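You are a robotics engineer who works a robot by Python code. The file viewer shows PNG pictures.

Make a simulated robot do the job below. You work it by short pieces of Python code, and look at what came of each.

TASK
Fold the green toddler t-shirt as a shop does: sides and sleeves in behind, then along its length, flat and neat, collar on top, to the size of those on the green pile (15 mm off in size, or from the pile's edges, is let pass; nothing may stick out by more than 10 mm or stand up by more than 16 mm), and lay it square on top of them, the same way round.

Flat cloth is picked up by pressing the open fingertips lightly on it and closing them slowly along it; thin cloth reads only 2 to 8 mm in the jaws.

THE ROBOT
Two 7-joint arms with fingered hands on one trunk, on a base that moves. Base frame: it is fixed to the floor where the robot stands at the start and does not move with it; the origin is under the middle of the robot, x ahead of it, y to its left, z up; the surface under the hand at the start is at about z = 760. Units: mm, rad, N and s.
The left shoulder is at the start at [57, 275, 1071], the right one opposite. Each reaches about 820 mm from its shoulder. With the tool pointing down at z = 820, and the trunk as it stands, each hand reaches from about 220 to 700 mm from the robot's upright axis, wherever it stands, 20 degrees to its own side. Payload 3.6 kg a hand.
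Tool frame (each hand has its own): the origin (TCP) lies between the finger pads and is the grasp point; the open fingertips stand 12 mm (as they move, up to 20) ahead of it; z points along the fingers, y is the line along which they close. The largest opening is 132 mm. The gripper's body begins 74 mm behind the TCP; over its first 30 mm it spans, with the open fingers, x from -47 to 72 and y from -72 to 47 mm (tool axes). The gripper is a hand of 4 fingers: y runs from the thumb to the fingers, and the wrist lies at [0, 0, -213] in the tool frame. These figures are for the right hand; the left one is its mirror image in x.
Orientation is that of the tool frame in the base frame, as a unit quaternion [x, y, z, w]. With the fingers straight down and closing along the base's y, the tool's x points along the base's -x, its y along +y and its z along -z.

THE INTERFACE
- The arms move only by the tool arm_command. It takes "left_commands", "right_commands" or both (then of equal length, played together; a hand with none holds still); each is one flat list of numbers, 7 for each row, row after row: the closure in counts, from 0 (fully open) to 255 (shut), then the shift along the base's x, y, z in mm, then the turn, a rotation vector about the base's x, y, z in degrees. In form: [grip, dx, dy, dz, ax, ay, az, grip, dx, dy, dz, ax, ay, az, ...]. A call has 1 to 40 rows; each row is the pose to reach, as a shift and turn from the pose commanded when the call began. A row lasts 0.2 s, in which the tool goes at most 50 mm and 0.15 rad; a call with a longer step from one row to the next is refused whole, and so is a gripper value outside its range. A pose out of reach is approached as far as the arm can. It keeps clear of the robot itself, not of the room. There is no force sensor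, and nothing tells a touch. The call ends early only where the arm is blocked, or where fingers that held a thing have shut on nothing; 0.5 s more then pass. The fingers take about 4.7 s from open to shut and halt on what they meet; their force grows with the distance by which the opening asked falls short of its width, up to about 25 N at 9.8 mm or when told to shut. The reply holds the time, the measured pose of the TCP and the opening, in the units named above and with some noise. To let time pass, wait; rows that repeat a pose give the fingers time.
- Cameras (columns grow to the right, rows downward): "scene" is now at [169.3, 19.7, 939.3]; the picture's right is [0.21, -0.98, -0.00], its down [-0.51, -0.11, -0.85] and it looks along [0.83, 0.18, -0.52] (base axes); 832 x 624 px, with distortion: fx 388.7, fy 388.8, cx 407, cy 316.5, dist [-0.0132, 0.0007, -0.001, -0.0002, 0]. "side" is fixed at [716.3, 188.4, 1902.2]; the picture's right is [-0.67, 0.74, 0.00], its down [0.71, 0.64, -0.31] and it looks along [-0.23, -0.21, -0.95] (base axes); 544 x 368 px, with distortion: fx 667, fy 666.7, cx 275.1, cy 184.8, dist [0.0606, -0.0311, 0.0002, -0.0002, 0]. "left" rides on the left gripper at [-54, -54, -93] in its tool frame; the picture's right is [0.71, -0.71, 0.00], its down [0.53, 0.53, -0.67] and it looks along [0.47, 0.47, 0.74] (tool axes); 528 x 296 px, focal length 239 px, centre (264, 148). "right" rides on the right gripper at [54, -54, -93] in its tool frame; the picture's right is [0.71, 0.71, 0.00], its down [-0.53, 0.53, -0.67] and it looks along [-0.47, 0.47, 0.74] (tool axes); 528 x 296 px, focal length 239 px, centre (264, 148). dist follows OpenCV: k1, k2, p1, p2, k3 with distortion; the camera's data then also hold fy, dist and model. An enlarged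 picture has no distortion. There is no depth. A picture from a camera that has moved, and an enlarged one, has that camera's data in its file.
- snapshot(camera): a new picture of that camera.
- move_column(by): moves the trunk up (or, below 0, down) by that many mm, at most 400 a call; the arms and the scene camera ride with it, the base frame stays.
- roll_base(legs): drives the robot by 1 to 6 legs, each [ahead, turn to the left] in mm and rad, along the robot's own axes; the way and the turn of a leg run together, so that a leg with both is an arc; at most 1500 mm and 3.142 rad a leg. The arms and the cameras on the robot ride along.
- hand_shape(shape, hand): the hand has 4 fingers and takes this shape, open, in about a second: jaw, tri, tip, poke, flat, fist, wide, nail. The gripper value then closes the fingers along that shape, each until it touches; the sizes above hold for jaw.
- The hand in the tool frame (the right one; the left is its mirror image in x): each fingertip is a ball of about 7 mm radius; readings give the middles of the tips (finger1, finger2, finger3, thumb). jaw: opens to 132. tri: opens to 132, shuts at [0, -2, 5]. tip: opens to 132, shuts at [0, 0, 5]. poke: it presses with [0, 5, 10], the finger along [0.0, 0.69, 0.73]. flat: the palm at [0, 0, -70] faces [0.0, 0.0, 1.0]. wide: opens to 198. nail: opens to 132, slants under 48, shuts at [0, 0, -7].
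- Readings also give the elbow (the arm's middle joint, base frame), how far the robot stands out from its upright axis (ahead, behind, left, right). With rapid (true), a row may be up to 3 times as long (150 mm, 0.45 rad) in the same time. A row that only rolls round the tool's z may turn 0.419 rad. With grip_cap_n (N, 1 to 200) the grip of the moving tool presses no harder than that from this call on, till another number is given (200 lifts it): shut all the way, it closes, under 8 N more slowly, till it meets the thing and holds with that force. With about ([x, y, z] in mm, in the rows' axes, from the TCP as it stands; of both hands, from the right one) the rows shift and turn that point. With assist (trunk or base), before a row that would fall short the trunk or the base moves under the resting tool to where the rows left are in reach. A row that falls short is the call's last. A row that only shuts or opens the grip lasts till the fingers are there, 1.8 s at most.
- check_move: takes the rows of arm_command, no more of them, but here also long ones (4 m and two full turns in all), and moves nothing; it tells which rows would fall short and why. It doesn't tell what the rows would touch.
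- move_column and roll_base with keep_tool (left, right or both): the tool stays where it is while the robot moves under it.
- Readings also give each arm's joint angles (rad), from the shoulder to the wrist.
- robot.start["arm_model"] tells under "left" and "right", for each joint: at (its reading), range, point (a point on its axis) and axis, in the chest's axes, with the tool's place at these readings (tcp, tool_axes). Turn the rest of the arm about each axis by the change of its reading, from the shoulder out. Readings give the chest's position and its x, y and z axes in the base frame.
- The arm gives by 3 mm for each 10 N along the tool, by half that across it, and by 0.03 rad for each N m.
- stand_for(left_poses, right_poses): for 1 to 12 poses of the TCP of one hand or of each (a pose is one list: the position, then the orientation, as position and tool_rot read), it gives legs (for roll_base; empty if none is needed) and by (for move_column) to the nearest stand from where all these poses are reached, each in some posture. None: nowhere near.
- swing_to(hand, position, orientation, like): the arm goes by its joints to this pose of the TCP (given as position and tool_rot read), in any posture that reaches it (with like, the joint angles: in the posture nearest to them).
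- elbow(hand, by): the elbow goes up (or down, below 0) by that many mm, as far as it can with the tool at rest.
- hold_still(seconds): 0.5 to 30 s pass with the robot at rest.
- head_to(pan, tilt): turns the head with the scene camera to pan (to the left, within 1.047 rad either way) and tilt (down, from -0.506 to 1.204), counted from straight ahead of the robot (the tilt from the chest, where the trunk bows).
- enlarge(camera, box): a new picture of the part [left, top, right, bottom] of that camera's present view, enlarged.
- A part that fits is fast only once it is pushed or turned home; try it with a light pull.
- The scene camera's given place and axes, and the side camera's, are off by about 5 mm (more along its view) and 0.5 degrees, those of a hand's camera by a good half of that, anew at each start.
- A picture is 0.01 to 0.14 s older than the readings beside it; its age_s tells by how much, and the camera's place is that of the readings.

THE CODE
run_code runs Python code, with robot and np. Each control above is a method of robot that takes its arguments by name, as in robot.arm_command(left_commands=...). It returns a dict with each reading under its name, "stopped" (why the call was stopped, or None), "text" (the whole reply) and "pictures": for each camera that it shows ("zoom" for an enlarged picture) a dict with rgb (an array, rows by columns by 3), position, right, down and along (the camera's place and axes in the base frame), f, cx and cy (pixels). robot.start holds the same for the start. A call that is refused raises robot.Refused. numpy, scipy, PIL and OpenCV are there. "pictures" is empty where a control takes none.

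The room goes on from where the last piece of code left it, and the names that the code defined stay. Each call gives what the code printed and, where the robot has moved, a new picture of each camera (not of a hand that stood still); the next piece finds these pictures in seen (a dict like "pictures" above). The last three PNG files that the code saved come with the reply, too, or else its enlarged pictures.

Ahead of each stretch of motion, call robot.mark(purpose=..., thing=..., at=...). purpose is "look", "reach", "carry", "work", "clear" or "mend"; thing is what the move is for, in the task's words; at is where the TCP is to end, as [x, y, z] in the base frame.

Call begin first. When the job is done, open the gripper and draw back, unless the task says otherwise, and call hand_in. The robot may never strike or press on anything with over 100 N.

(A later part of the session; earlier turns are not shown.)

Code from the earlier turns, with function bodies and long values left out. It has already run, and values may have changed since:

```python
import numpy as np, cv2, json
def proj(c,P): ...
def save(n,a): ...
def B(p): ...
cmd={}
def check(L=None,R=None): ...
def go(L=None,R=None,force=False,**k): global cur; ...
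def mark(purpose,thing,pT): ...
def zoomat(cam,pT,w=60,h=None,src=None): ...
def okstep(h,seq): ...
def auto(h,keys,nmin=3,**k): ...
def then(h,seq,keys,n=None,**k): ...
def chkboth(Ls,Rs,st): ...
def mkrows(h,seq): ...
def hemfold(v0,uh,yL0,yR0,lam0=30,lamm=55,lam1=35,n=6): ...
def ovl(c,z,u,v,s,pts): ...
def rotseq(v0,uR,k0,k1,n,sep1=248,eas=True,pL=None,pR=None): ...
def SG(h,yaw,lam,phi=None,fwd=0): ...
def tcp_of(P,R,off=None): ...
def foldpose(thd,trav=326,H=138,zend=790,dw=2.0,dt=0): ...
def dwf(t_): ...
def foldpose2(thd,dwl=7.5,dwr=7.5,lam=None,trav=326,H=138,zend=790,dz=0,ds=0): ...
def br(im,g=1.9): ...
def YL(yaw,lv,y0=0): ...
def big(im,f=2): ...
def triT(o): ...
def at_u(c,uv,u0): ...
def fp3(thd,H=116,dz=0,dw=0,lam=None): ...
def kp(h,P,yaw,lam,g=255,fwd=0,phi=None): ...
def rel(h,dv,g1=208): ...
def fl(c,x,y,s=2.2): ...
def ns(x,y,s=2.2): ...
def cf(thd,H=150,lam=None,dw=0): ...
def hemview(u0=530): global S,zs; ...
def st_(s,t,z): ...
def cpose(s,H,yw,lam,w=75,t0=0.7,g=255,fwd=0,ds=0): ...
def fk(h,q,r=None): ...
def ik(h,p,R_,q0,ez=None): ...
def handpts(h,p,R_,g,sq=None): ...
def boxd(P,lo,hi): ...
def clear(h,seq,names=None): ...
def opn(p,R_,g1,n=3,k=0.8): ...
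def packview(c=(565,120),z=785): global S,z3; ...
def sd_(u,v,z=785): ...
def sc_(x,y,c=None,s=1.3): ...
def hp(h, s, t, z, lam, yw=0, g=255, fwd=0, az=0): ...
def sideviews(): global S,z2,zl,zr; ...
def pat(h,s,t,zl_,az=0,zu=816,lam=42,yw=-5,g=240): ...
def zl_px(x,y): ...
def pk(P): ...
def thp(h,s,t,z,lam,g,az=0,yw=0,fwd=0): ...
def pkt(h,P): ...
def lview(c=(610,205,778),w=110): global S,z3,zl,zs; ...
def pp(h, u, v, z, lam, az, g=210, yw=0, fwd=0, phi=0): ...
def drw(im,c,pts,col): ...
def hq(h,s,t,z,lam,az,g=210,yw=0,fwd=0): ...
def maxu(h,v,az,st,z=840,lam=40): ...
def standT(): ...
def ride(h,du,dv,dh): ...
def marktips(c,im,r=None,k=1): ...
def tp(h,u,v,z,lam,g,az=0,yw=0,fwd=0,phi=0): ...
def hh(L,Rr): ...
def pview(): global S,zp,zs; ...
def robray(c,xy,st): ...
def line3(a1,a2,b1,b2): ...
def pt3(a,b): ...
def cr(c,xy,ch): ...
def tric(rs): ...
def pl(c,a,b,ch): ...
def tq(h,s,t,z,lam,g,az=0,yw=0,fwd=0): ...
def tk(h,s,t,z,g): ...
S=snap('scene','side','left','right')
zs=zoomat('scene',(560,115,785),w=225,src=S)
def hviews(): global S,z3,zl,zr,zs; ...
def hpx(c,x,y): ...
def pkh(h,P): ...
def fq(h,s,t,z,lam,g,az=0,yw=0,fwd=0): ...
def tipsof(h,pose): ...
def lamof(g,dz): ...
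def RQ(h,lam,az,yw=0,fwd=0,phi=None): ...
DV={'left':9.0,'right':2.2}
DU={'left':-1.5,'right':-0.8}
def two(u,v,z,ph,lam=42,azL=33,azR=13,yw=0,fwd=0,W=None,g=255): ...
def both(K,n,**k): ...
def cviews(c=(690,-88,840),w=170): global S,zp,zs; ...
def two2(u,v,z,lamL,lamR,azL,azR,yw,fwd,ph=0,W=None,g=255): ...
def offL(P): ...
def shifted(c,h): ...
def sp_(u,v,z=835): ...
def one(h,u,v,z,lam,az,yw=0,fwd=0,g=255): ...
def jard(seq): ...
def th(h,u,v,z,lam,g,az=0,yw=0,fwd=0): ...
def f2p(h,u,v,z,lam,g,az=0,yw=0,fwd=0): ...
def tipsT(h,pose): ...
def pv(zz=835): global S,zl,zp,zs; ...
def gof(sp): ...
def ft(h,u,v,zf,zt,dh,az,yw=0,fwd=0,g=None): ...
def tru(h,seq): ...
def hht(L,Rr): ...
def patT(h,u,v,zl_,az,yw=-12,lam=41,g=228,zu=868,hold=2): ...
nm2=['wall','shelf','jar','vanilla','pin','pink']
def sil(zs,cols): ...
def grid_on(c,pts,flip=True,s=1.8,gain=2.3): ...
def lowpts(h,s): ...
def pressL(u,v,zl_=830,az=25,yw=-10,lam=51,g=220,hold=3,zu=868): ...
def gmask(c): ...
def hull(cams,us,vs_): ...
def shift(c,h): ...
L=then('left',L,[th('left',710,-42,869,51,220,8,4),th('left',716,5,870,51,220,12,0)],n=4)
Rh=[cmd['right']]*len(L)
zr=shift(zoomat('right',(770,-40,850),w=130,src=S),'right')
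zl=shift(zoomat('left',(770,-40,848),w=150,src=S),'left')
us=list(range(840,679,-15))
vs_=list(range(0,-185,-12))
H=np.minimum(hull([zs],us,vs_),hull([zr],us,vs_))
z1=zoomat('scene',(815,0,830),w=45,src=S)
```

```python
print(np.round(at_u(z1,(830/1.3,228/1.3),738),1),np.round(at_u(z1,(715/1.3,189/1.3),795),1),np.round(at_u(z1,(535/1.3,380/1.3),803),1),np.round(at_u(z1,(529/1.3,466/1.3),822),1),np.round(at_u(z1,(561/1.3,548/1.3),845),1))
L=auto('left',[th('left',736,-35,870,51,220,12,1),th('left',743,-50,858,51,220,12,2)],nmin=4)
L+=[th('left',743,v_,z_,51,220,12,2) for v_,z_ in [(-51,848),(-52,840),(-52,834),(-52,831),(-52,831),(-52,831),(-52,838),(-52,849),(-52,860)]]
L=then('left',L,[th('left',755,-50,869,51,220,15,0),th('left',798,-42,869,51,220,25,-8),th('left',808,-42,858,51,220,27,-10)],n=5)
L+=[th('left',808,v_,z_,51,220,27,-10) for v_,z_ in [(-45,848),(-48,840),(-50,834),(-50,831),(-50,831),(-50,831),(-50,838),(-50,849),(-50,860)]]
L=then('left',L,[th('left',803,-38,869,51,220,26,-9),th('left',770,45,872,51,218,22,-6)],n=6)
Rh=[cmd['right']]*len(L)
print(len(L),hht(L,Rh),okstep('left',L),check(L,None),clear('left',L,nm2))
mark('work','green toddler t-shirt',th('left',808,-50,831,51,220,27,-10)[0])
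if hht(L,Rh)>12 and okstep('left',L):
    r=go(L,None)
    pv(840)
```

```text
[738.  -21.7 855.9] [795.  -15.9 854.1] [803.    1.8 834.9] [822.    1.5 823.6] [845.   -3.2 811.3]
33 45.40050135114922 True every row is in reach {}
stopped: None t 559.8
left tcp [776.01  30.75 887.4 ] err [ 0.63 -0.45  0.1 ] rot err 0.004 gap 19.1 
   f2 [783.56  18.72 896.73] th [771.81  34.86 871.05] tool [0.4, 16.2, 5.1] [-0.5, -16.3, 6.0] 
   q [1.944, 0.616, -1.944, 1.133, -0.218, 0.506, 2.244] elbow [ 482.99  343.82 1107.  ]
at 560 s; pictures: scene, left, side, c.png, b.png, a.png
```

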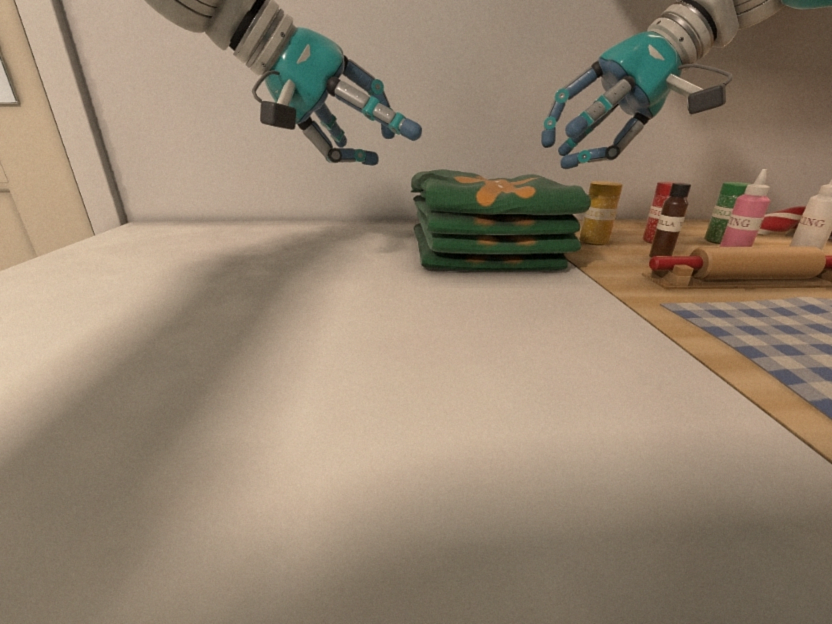

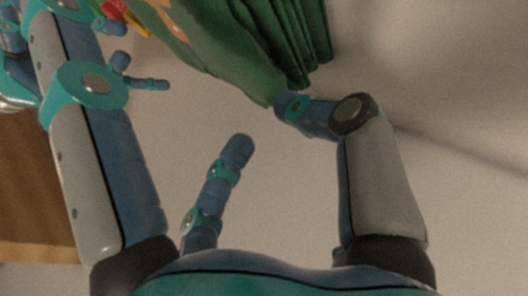

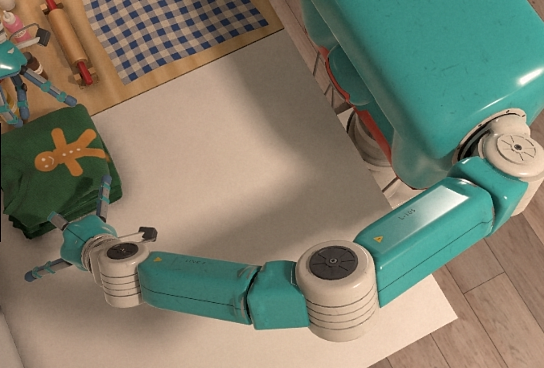

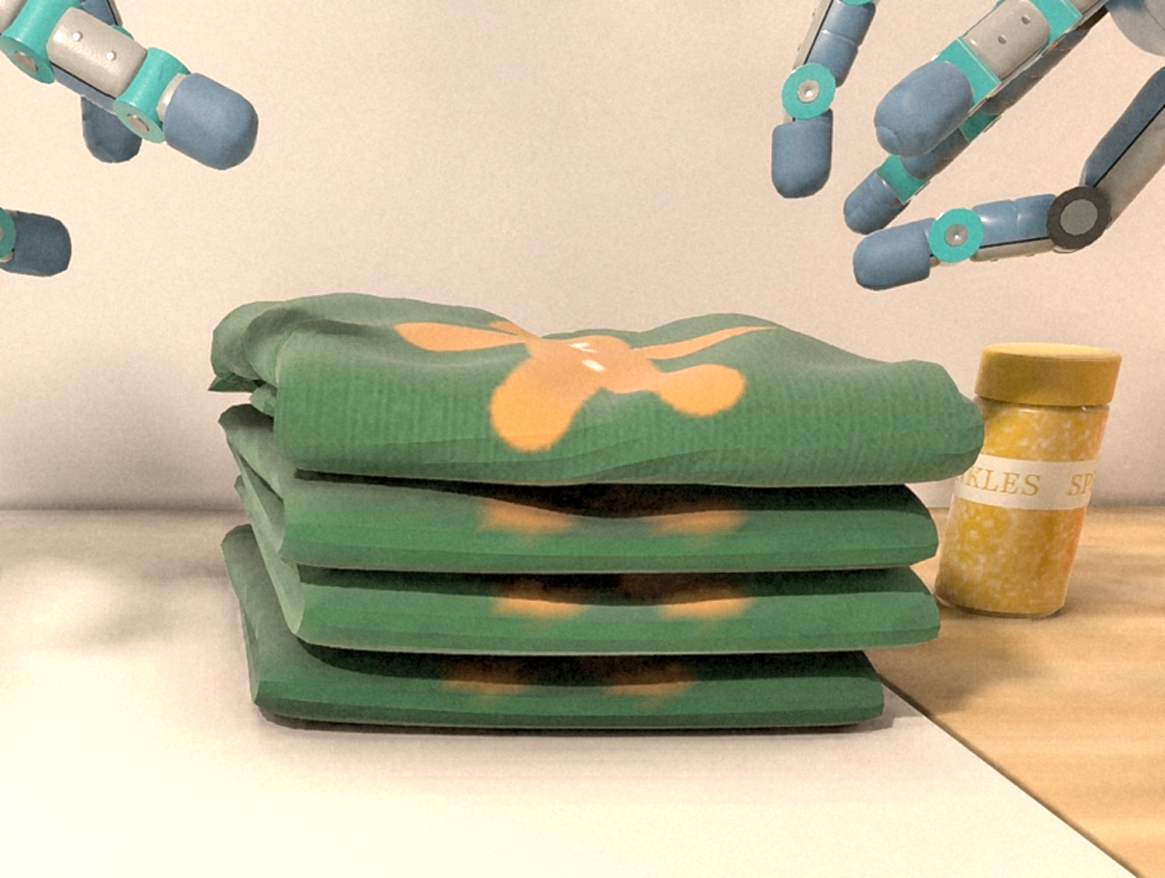

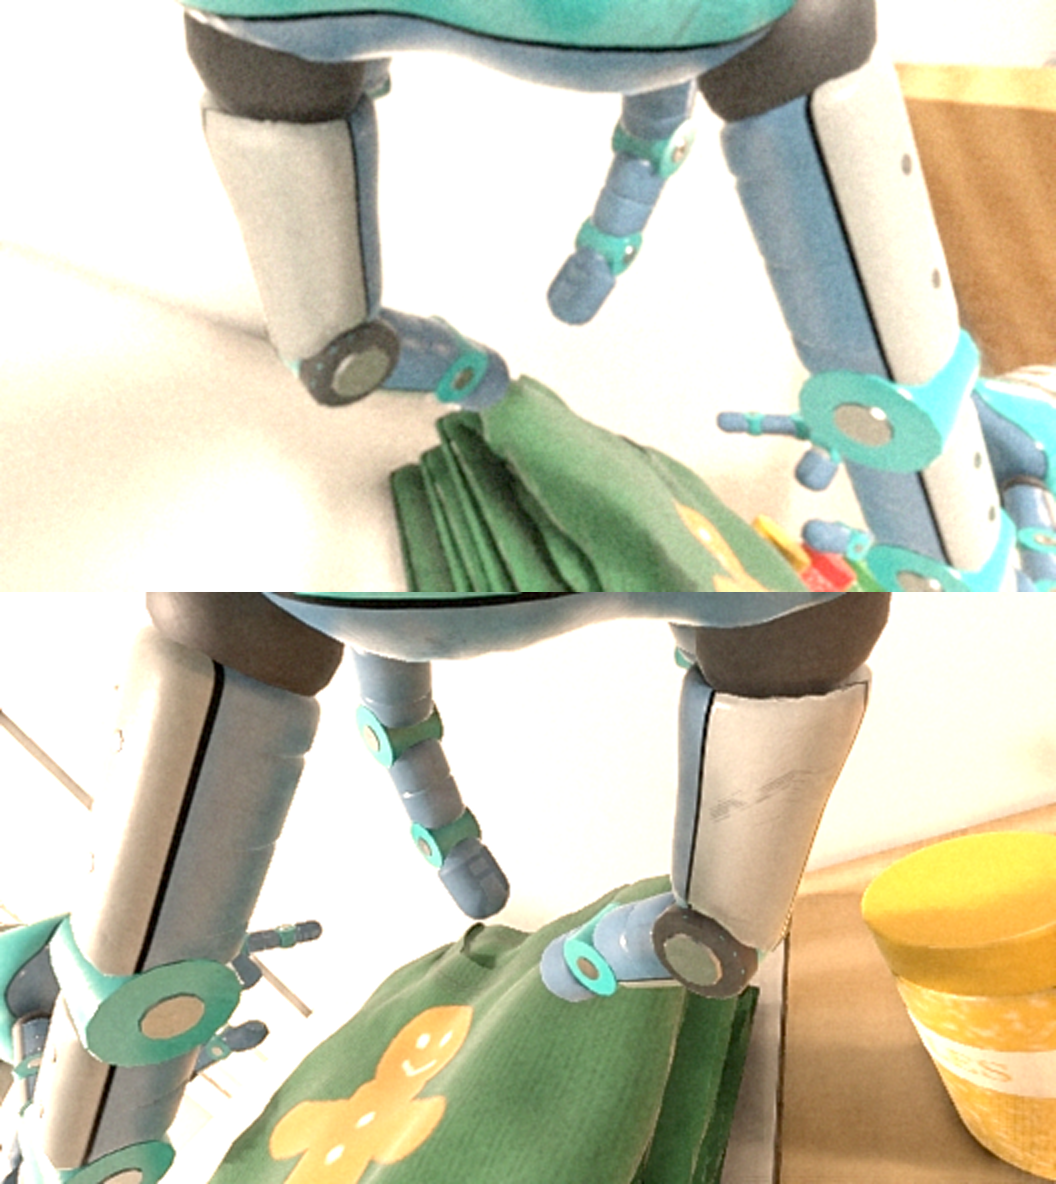

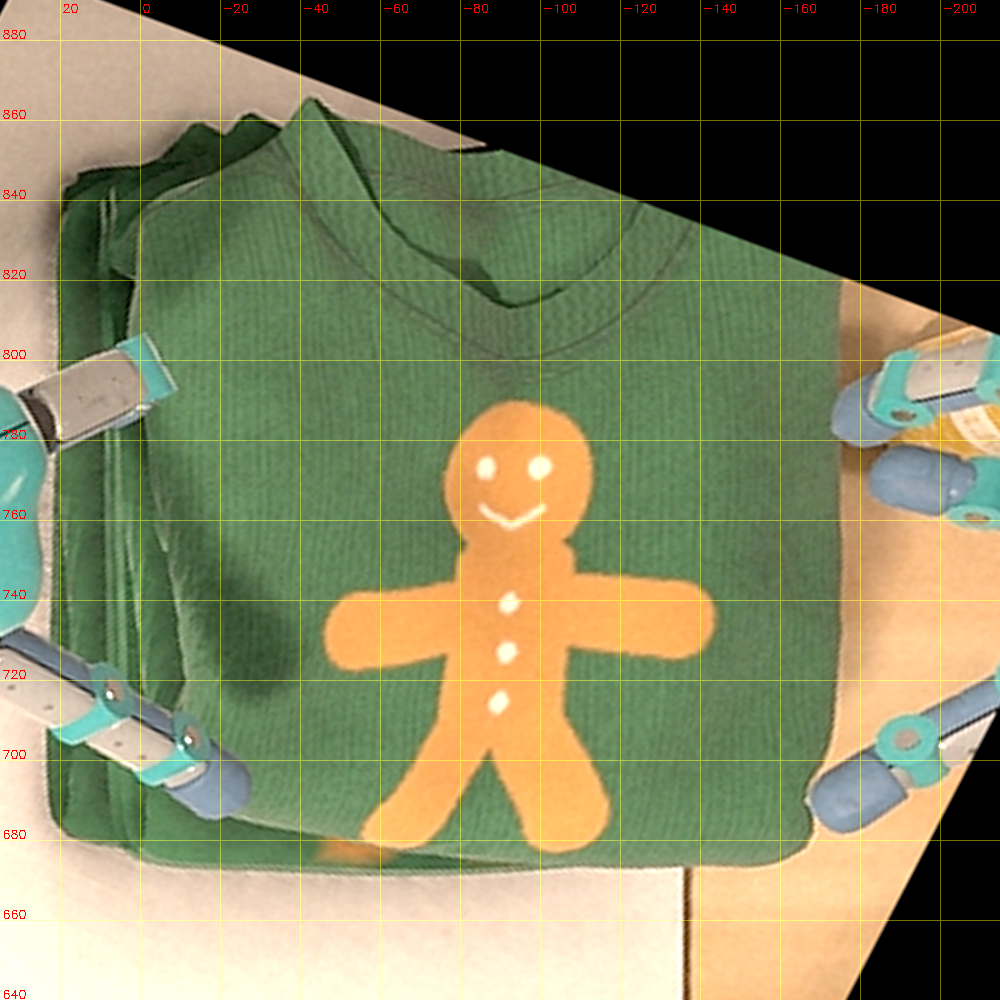

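```python
zr=shift(zoomat('right',(770,-40,850),w=130,src=S),'right')
zl=shift(zoomat('left',(770,-40,848),w=150,src=S),'left')
us=list(range(840,699,-10));vs_=list(range(0,-95,-8))
H1=hull([zs],us,vs_);H2=hull([zr],us,vs_)
print('   ',np.array(vs_))
for u_,row,r2 in zip(us,H1,H2): print(u_,np.round(row).astype(int),np.round(r2[2:5]).astype(int))
z1=zoomat('scene',(770,-30,840),w=50,src=S)
save('b.png',big(br(z1['rgb'],2.2),1.3))
save('a.png',big(br(np.ascontiguousarray(zr['rgb'][::-1,::-1]),2.3),2))
save('c.png',big(br(np.ascontiguousarray(zl['rgb'][::-1,::-1]),2.3),2))
```

```text
[  0  -8 -16 -24 -32 -40 -48 -56 -64 -72 -80 -88]
840 [  0 844 847 847 848 849 849 848 847 846 845 843] [842 842 844]
830 [  0 846 848 848 850 850 850 848 848 846 846 842] [845 846 847]
820 [826 847 848 850 850 851 850 850 848 848 846 843] [848 850 851]
810 [836 848 850 851 852 852 851 850 849 848 847 844] [850 852 854]
800 [842 850 850 852 852 853 852 851 850 849 847 844] [848 852 855]
790 [845 851 852 852 854 854 852 852 850 850 846 844] [850 852 854]
780 [846 852 852 854 854 854 853 852 852 850 847 844] [852 854 855]
770 [848 853 854 855 856 855 854 852 852 850 848 844] [854 855 857]
760 [850 854 854 856 856 856 855 854 853 850 847 844] [856 858 859]
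750 [852 856 856 856 858 856 856 854 854 850 848 846] [855 858 860]
740 [853 856 856 858 858 857 856 855 854 852 848 847] [854 857 860]
730 [854 858 858 859 859 858 857 856 854 852 848 848] [853 856 858]
720 [856 858 859 860 860 858 858 857 854 852 850 850] [854 856 858]
710 [858 859 860 861 860 860 858 858 854 852 850 852] [852 854 857]
700 [858 860 862 862 861 860 859 858 856 852 852 852] [872 872 872]
at 560 s; pictures: b.png, a.png, c.png
```

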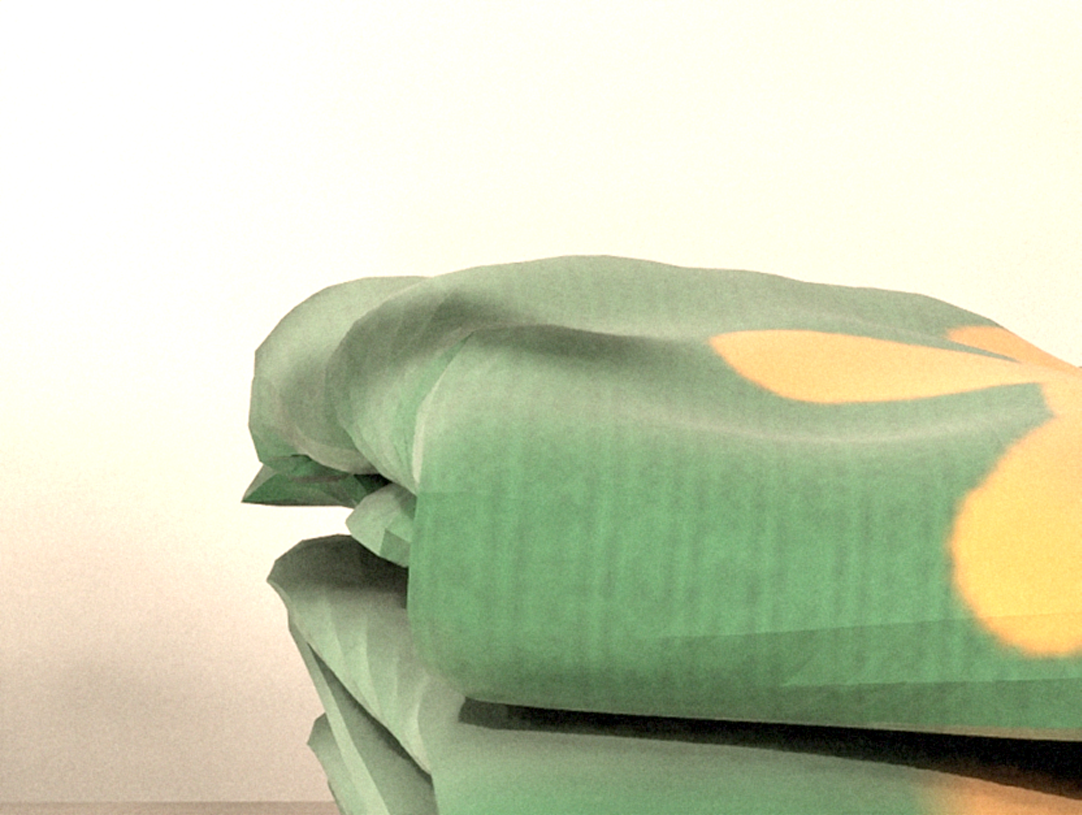

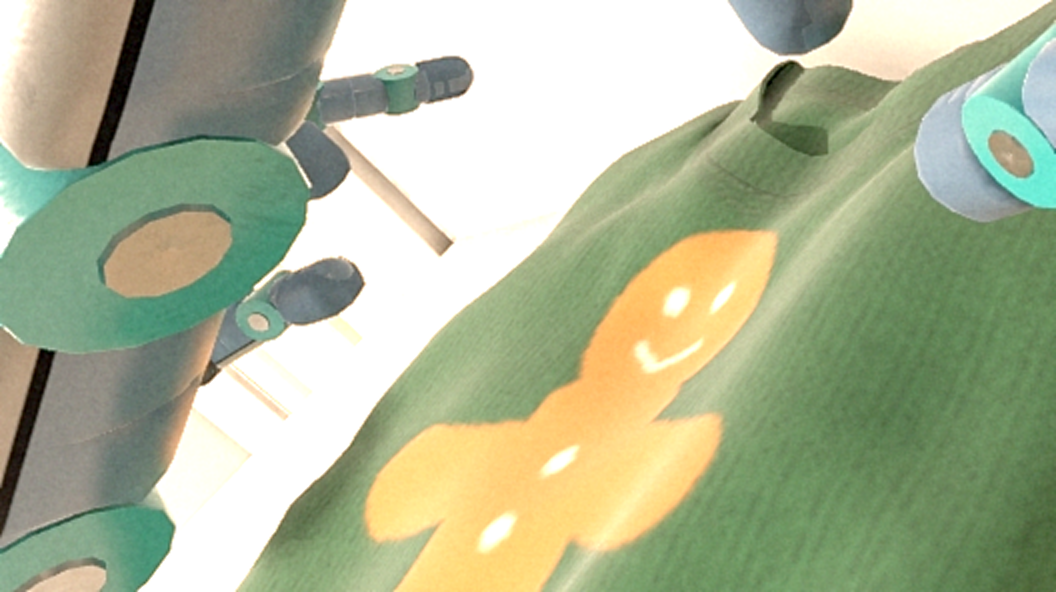

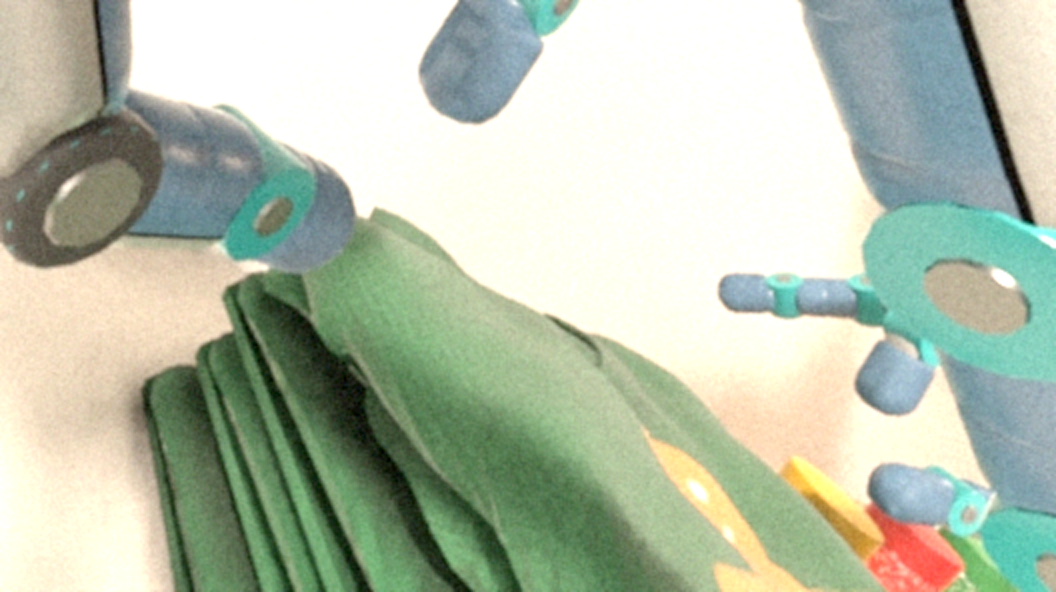

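```python
L=auto('left',[th('left',770,-20,872,51,220,20,-4),th('left',769,-54,868,51,220,18,-3),th('left',769,-62,857,51,220,18,-3)],nmin=6)
L+=[th('left',769,v_,z_,51,220,18,-3) for v_,z_ in [(-62,848),(-63,841),(-63,836),(-63,833),(-63,833),(-63,833),(-63,833),(-63,839),(-63,849),(-63,860)]]
L=then('left',L,[th('left',768,-52,869,51,220,18,-3),th('left',755,40,872,51,218,19,-3)],n=6)
Rh=[cmd['right']]*len(L)
print(len(L),hht(L,Rh),okstep('left',L),check(L,None),clear('left',L,nm2),tipsT('left',L[10]))
mark('work','green toddler t-shirt',th('left',769,-63,833,51,220,18,-3)[0])
if hht(L,Rh)>12 and okstep('left',L):
    r=go(L,None)
    pv(840)
    z1=zoomat('scene',(770,-30,840),w=50,src=S)
    zr=shift(zoomat('right',(770,-40,850),w=130,src=S),'right')
    save('b.png',np.vstack([big(br(z1['rgb'],2.2),1056/832)[150:700,:1056],big(br(np.ascontiguousarray(zr['rgb'][::-1,::-1]),2.3),2)]))
    H1=hull([zs],us,vs_);H2=hull([zr],us,vs_)
    print('   ',np.array(vs_))
    for u_,row,r2 in zip(us,H1,H2): print(u_,np.round(row).astype(int),np.round(r2[2:5]).astype(int))
```

```text
22 34.721831824028904 True every row is in reach {} [[777.0, -80.0, 857.0], [769.0, -63.0, 833.0], [858.0, -28.0, 849.0], [681.0, -97.0, 857.0]]
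stopped: None t 564.7
left tcp [760.11  26.18 886.8 ] err [ 0.74  0.51 -0.55] rot err 0.002 gap 19.5 
   f2 [766.2   13.37 896.17] th [757.39  31.22 871.49] tool [0.4, 16.2, 5.1] [0.0, -15.5, 5.2] 
   q [1.937, 0.637, -1.916, 1.18, -0.243, 0.52, 2.169] elbow [ 481.29  350.76 1107.  ]
    [  0  -8 -16 -24 -32 -40 -48 -56 -64 -72 -80 -88]
840 [  0 845 847 848 848 848 848 848 846 845 844 842] [841 842 843]
830 [834 846 848 848 850 850 849 848 846 846 845 839] [845 846 846]
820 [838 848 848 850 850 850 850 849 848 847 846 840] [849 850 850]
810 [842 848 850 851 851 851 850 850 848 848 846 843] [850 852 854]
800 [844 850 850 852 852 852 852 850 849 848 846 843] [850 852 856]
790 [845 850 852 852 853 853 852 850 850 849 844 843] [852 854 855]
780 [847 852 853 854 854 854 853 852 851 850 846 843] [851 854 856]
770 [848 853 854 855 855 854 854 852 852 850 847 844] [850 852 856]
760 [850 854 855 856 856 856 854 853 852 850 847 844] [850 852 855]
750 [852 855 856 856 857 856 855 854 853 848 847 846] [850 852 854]
740 [854 856 857 858 858 857 856 855 854 851 847 847] [852 854 856]
730 [854 858 858 858 858 858 856 856 854 850 848 849] [854 856 858]
720 [856 858 859 860 860 858 857 856 854 851 849 850] [855 857 860]
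710 [858 859 860 860 860 859 858 857 852 851 850 852] [853 855 858]
700 [859 860 861 862 861 860 859 858 854 852 852 852] [872 872 872]
at 565 s; pictures: scene, left, side, c.png, a.png, b.png
```

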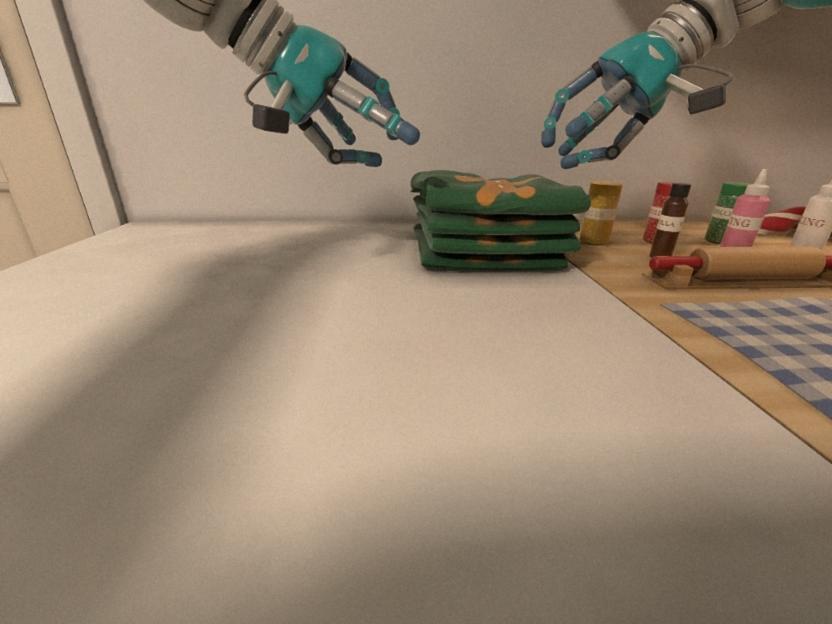

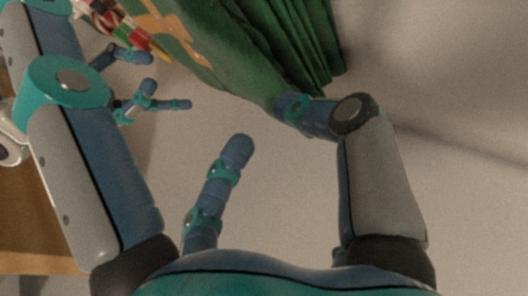

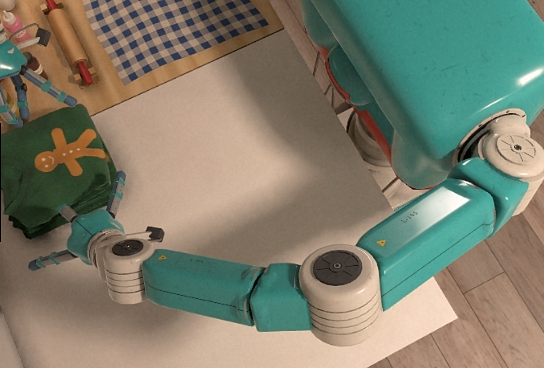

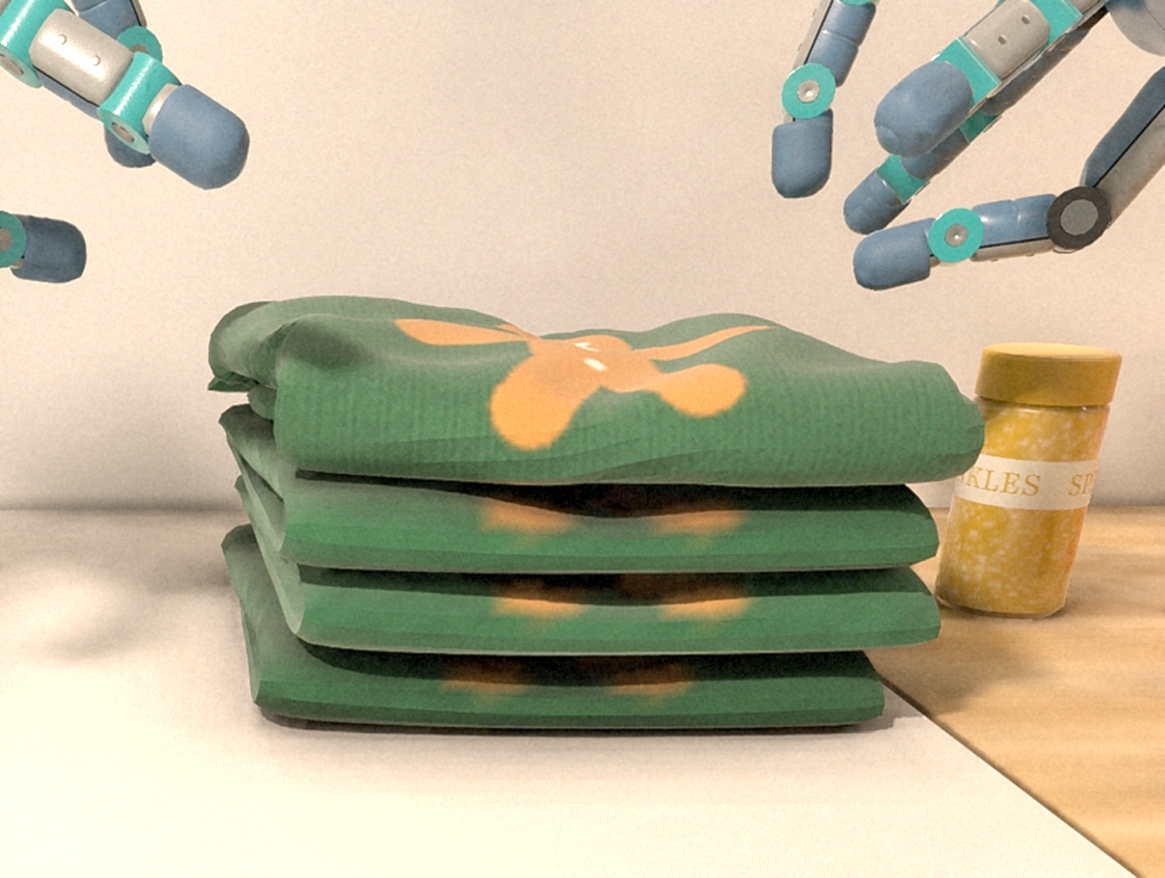

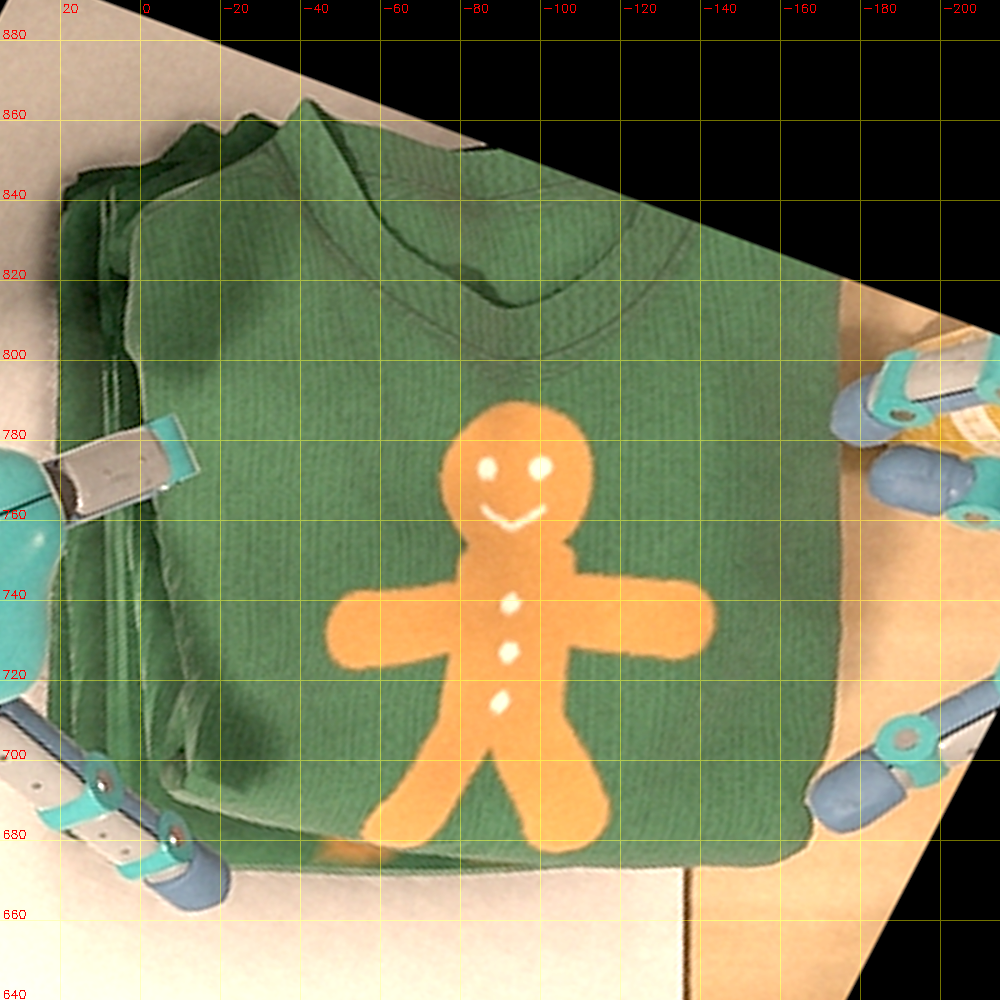

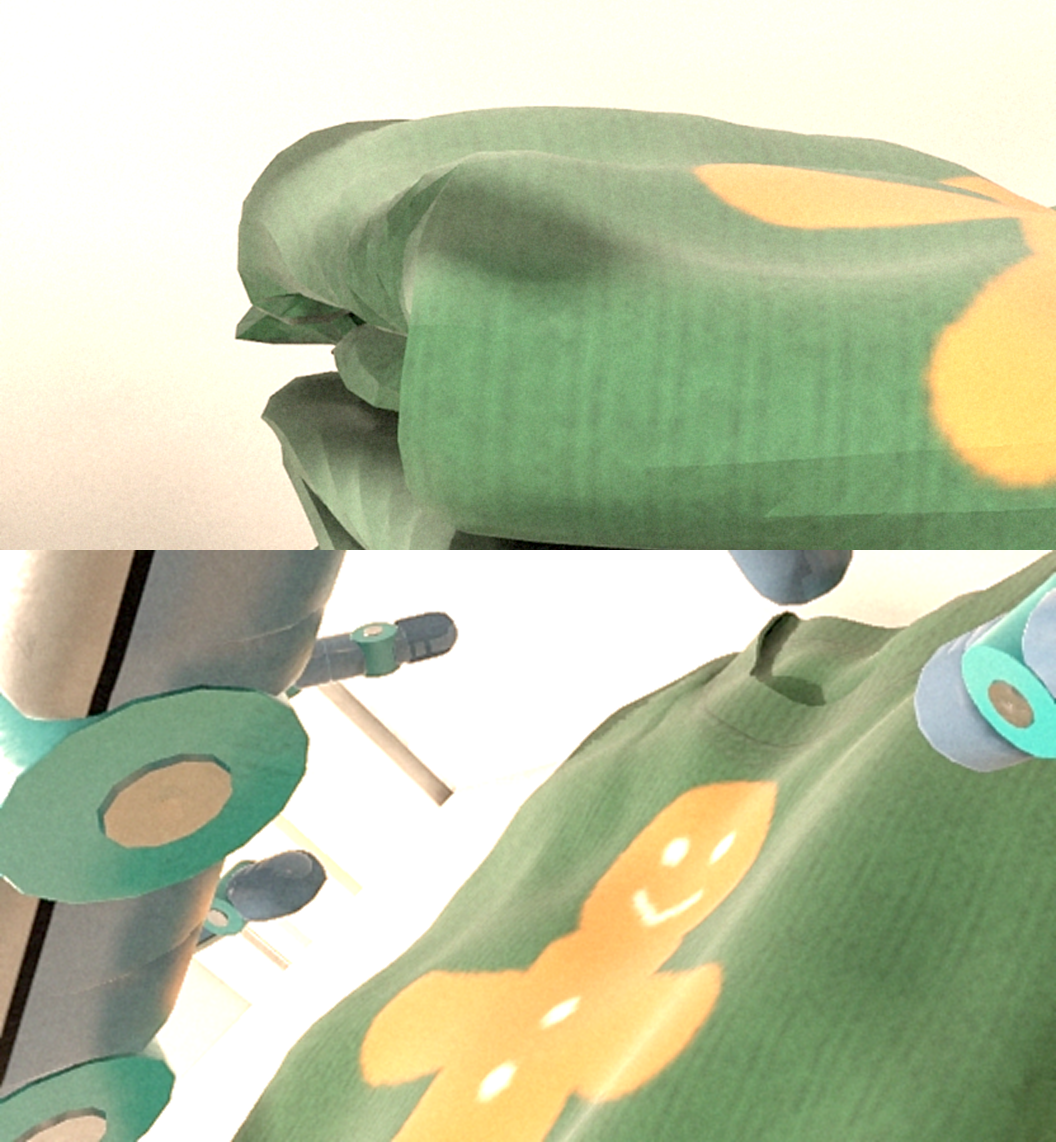

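```python
L=auto('left',[th('left',735,-5,872,51,220,10,2),th('left',722,-36,868,51,220,3,6),th('left',721,-40,858,51,220,2,6)],nmin=6)
L+=[th('left',u_,-40,z_,51,220,2,6) for u_,z_ in [(719,849),(716,841),(714,835),(713,832),(713,831),(713,831),(713,831),(713,838),(713,849),(713,860)]]
L=then('left',L,[th('left',714,-30,869,51,220,4,5),th('left',725,55,872,51,218,14,0)],n=6)
Rh=[cmd['right']]*len(L)
print(len(L),hht(L,Rh),okstep('left',L),check(L,None),clear('left',L,nm2),tipsT('left',L[10]))
mark('work','green toddler t-shirt',th('left',713,-40,831,51,220,2,6)[0])
def rep2():
    global z1,zr
    pv(840)
    z1=zoomat('scene',(770,-30,840),w=50,src=S)
    zr=shift(zoomat('right',(770,-40,850),w=130,src=S),'right')
    save('b.png',np.vstack([big(br(z1['rgb'],2.2),1056/832)[150:700,:1056],big(br(np.ascontiguousarray(zr['rgb'][::-1,::-1]),2.3),2)]))
    H1=hull([zs],us,vs_);H2=hull([zr],us,vs_)
    print('   ',np.array(vs_))
    for u_,row,r2 in zip(us,H1,H2): print(u_,np.round(row).astype(int),np.round(r2[2:5]).astype(int))
if hht(L,Rh)>12 and okstep('left',L):
    r=go(L,None)
    rep2()
```

```text
22 73.77975080715773 True every row is in reach {} [[711.0, -59.0, 855.0], [713.0, -40.0, 831.0], [806.0, -40.0, 859.0], [617.0, -39.0, 843.0]]
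stopped: None t 569.5
left tcp [728.71  40.3  887.5 ] err [0.6  0.09 0.13] rot err 0.003 gap 20.3 
   f2 [732.85  26.75 896.87] th [726.07  47.15 871.02] tool [0.4, 16.2, 5.1] [-0.7, -17.4, 4.7] 
   q [1.929, 0.733, -1.88, 1.318, -0.276, 0.539, 2.066] elbow [ 474.15  379.14 1112.1 ]
    [  0  -8 -16 -24 -32 -40 -48 -56 -64 -72 -80 -88]
840 [838 844 846 847 847 846 846 846 845 846 845 840] [841 842 834]
830 [840 845 848 848 848 846 846 847 846 846 845 842] [844 846 846]
820 [841 846 848 848 848 848 847 848 847 848 846 842] [846 848 849]
810 [842 848 850 850 850 848 848 848 848 848 846 842] [849 850 852]
800 [844 849 850 850 850 850 850 850 850 849 845 842] [850 852 854]
790 [846 850 852 852 851 850 851 850 850 849 846 842] [852 854 856]
780 [847 851 852 853 852 852 852 851 852 850 846 843] [854 856 858]
770 [848 852 854 854 852 852 852 852 852 850 846 844] [854 856 859]
760 [850 854 855 854 854 853 854 854 853 849 846 844] [855 857 860]
750 [851 854 856 855 854 854 854 854 854 850 846 846] [855 858 860]
740 [852 856 856 856 856 856 855 855 854 850 847 846] [856 858 860]
730 [854 857 858 857 856 856 856 856 854 850 848 847] [854 856 859]
720 [855 858 858 858 857 858 857 857 854 850 849 850] [850 853 856]
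710 [856 859 859 858 858 858 858 858 854 851 850 852] [849 852 854]
700 [858 860 860 860 859 859 859 858 854 852 850 852] [872 872 872]
at 570 s; pictures: scene, left, side, c.png, a.png, b.png
```

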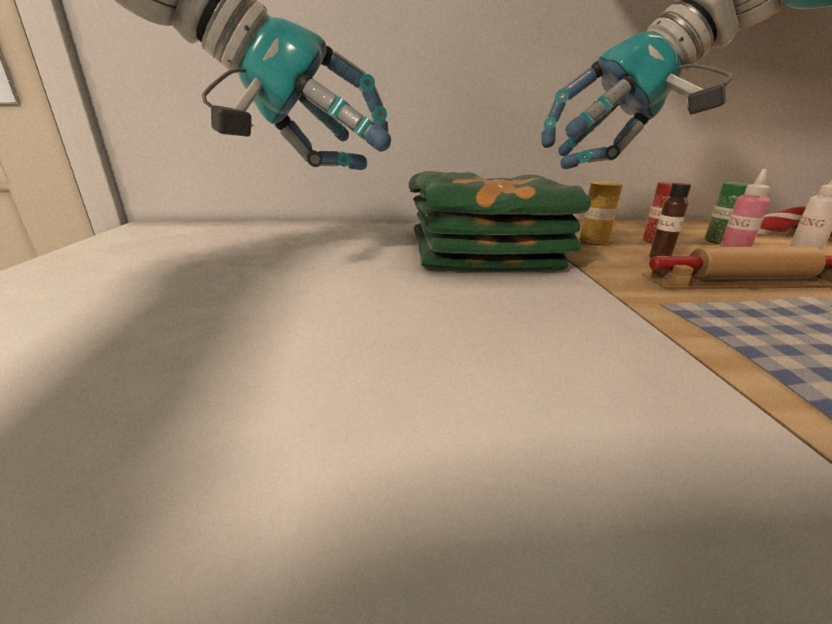

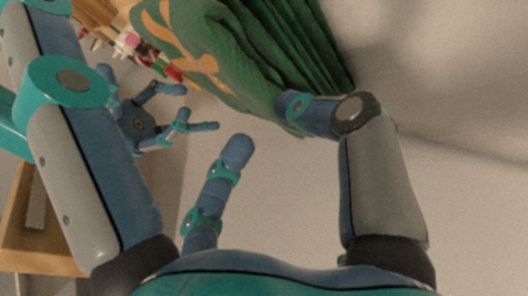

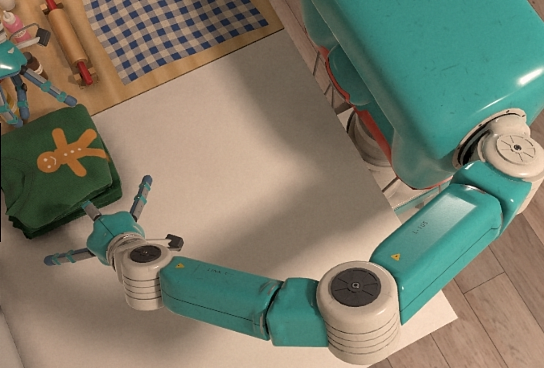

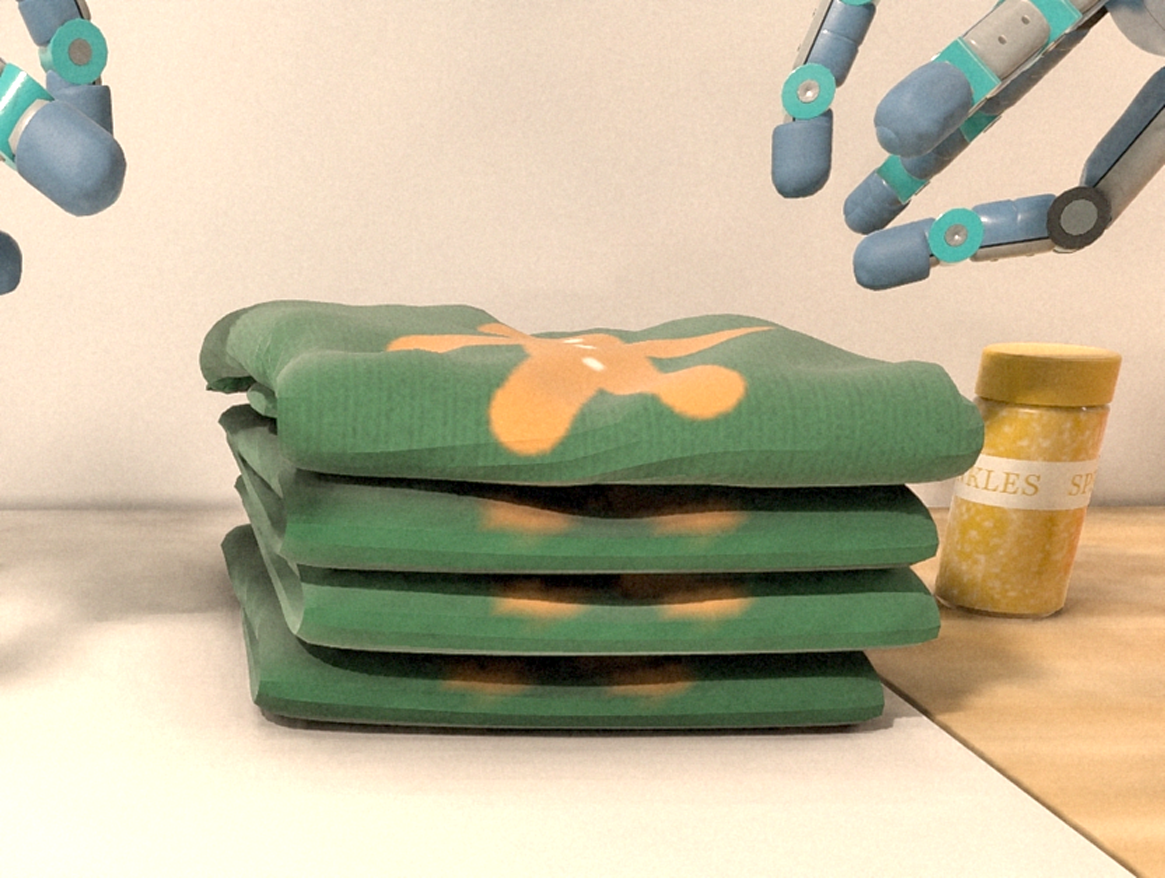

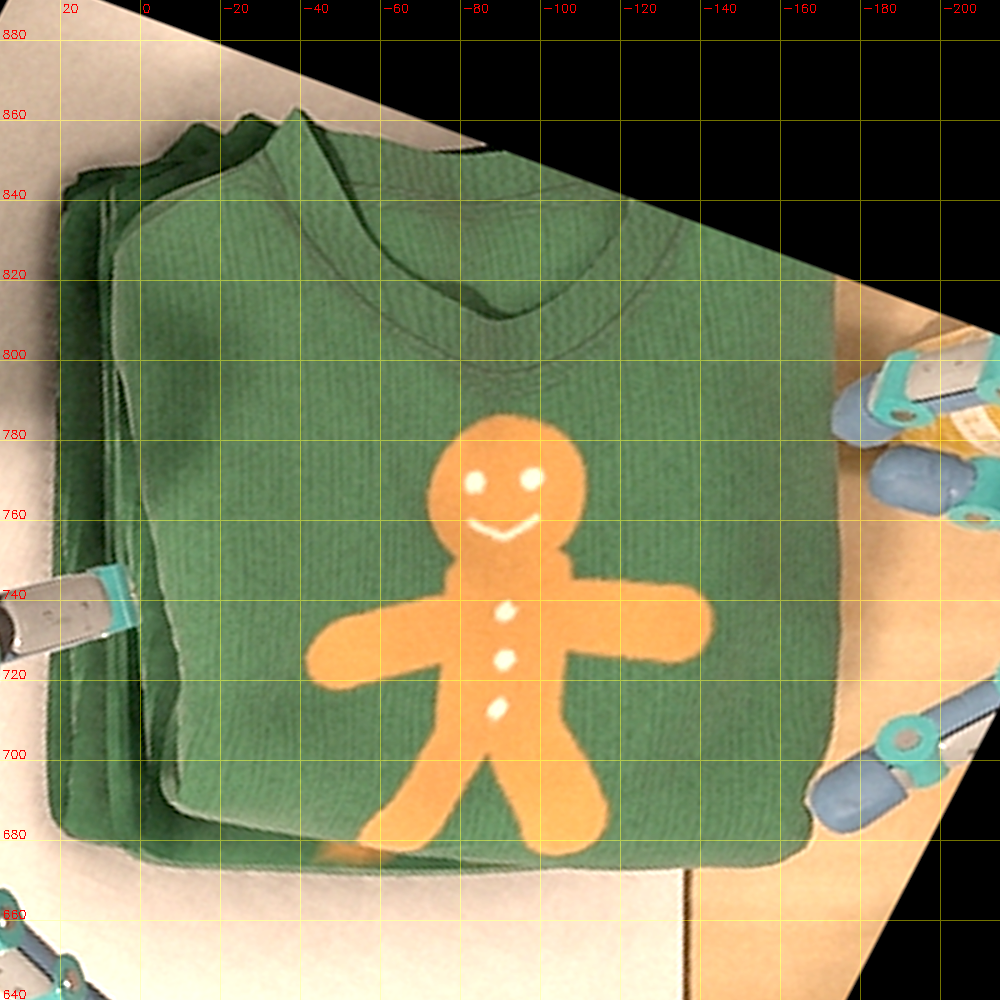

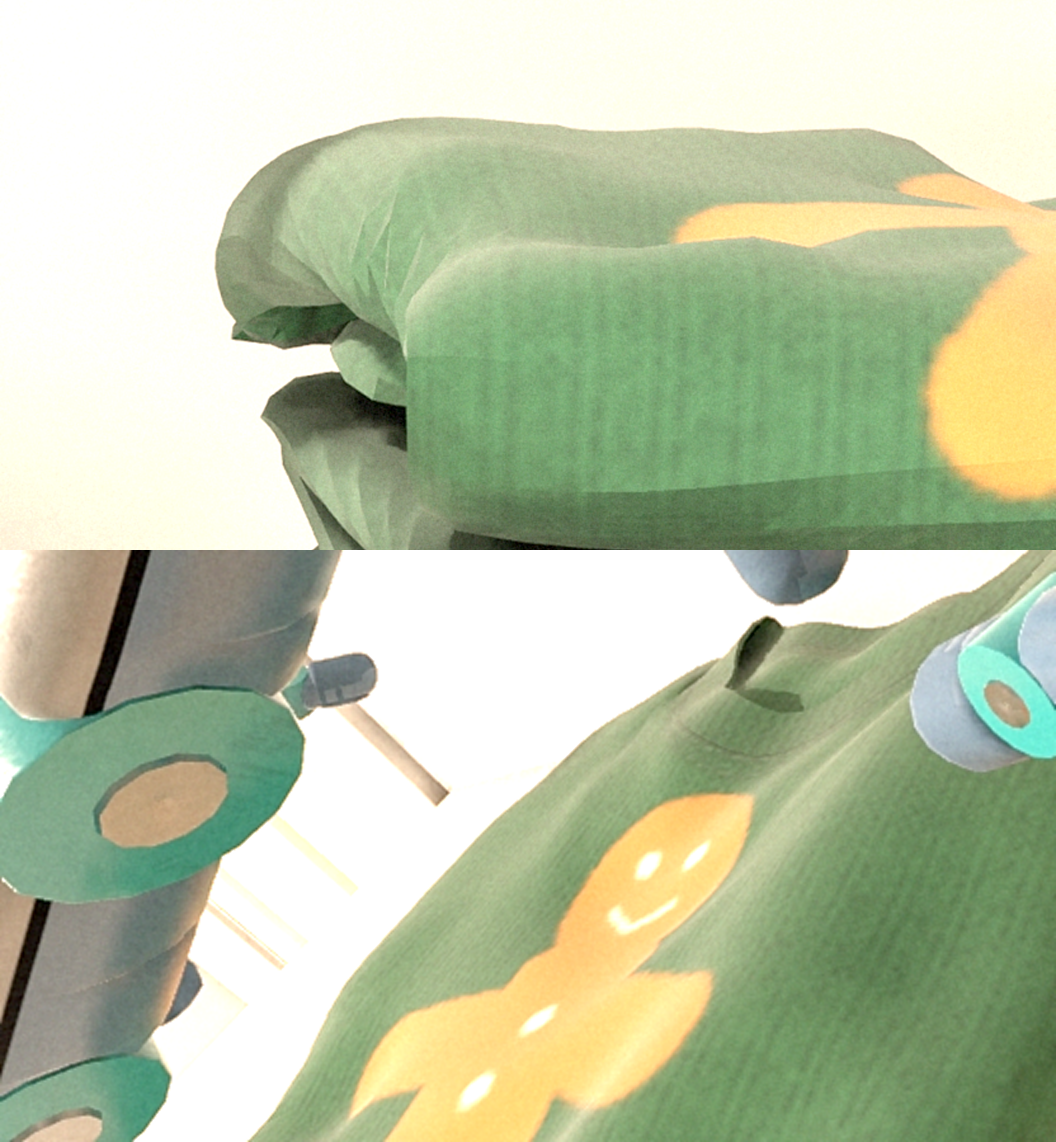

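```python
for nm,(x,y),u_ in [('table/pile',(600,729),676),('bottom of 2',(600,653),676),('bottom of 3',(600,572),676),('bottom of mine',(760,485),683),('top L',(275,300),750),('top L',(275,300),780),('top mid',(460,305),770),('top R',(720,314),770),('top R',(720,314),800),('lip',(200,358),812),('pile corner',(218,419),845)]:
    print(nm,np.round(at_u(zs,(x/1.4,y/1.4),u_),1))
zr2=shift(zoomat('right',(840,-160,830),w=130,src=S),'right')
zl2=shift(zoomat('left',(760,-30,835),w=150,src=S),'left')
pts=[((850,-175,811),'pile sh',(255,0,0)),((850,-175,840),'850,-175,840',(0,0,255)),((865,-140,840),'865,-140,840',(0,0,255)),((750,-175,835),'750,-175',(0,0,255)),((800,-175,835),'800,-175',(0,0,255))]
save('a.png',grid_on(zr2,pts,s=2))
pts=[((u_,-17,854),f'{u_}',(255,0,0)) for u_ in range(700,840,20)]
save('b.png',grid_on(zl2,pts,s=2))
```

```text
table/pile [676.  -87.7 765.5]
bottom of 2 [676.  -85.7 784.4]
bottom of 3 [676.  -83.6 803.8]
bottom of mine [ 683.  -120.8  822. ]
top L [750.  -13.  856.4]
top L [780.  -15.4 853.6]
top mid [770.  -64.5 853.1]
top R [ 770.  -135.6  850.6]
top R [ 800.  -145.8  847.5]
lip [812.    3.8 834.6]
pile corner [845.   -3.3 811.9]
at 570 s; pictures: a.png, b.png
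```

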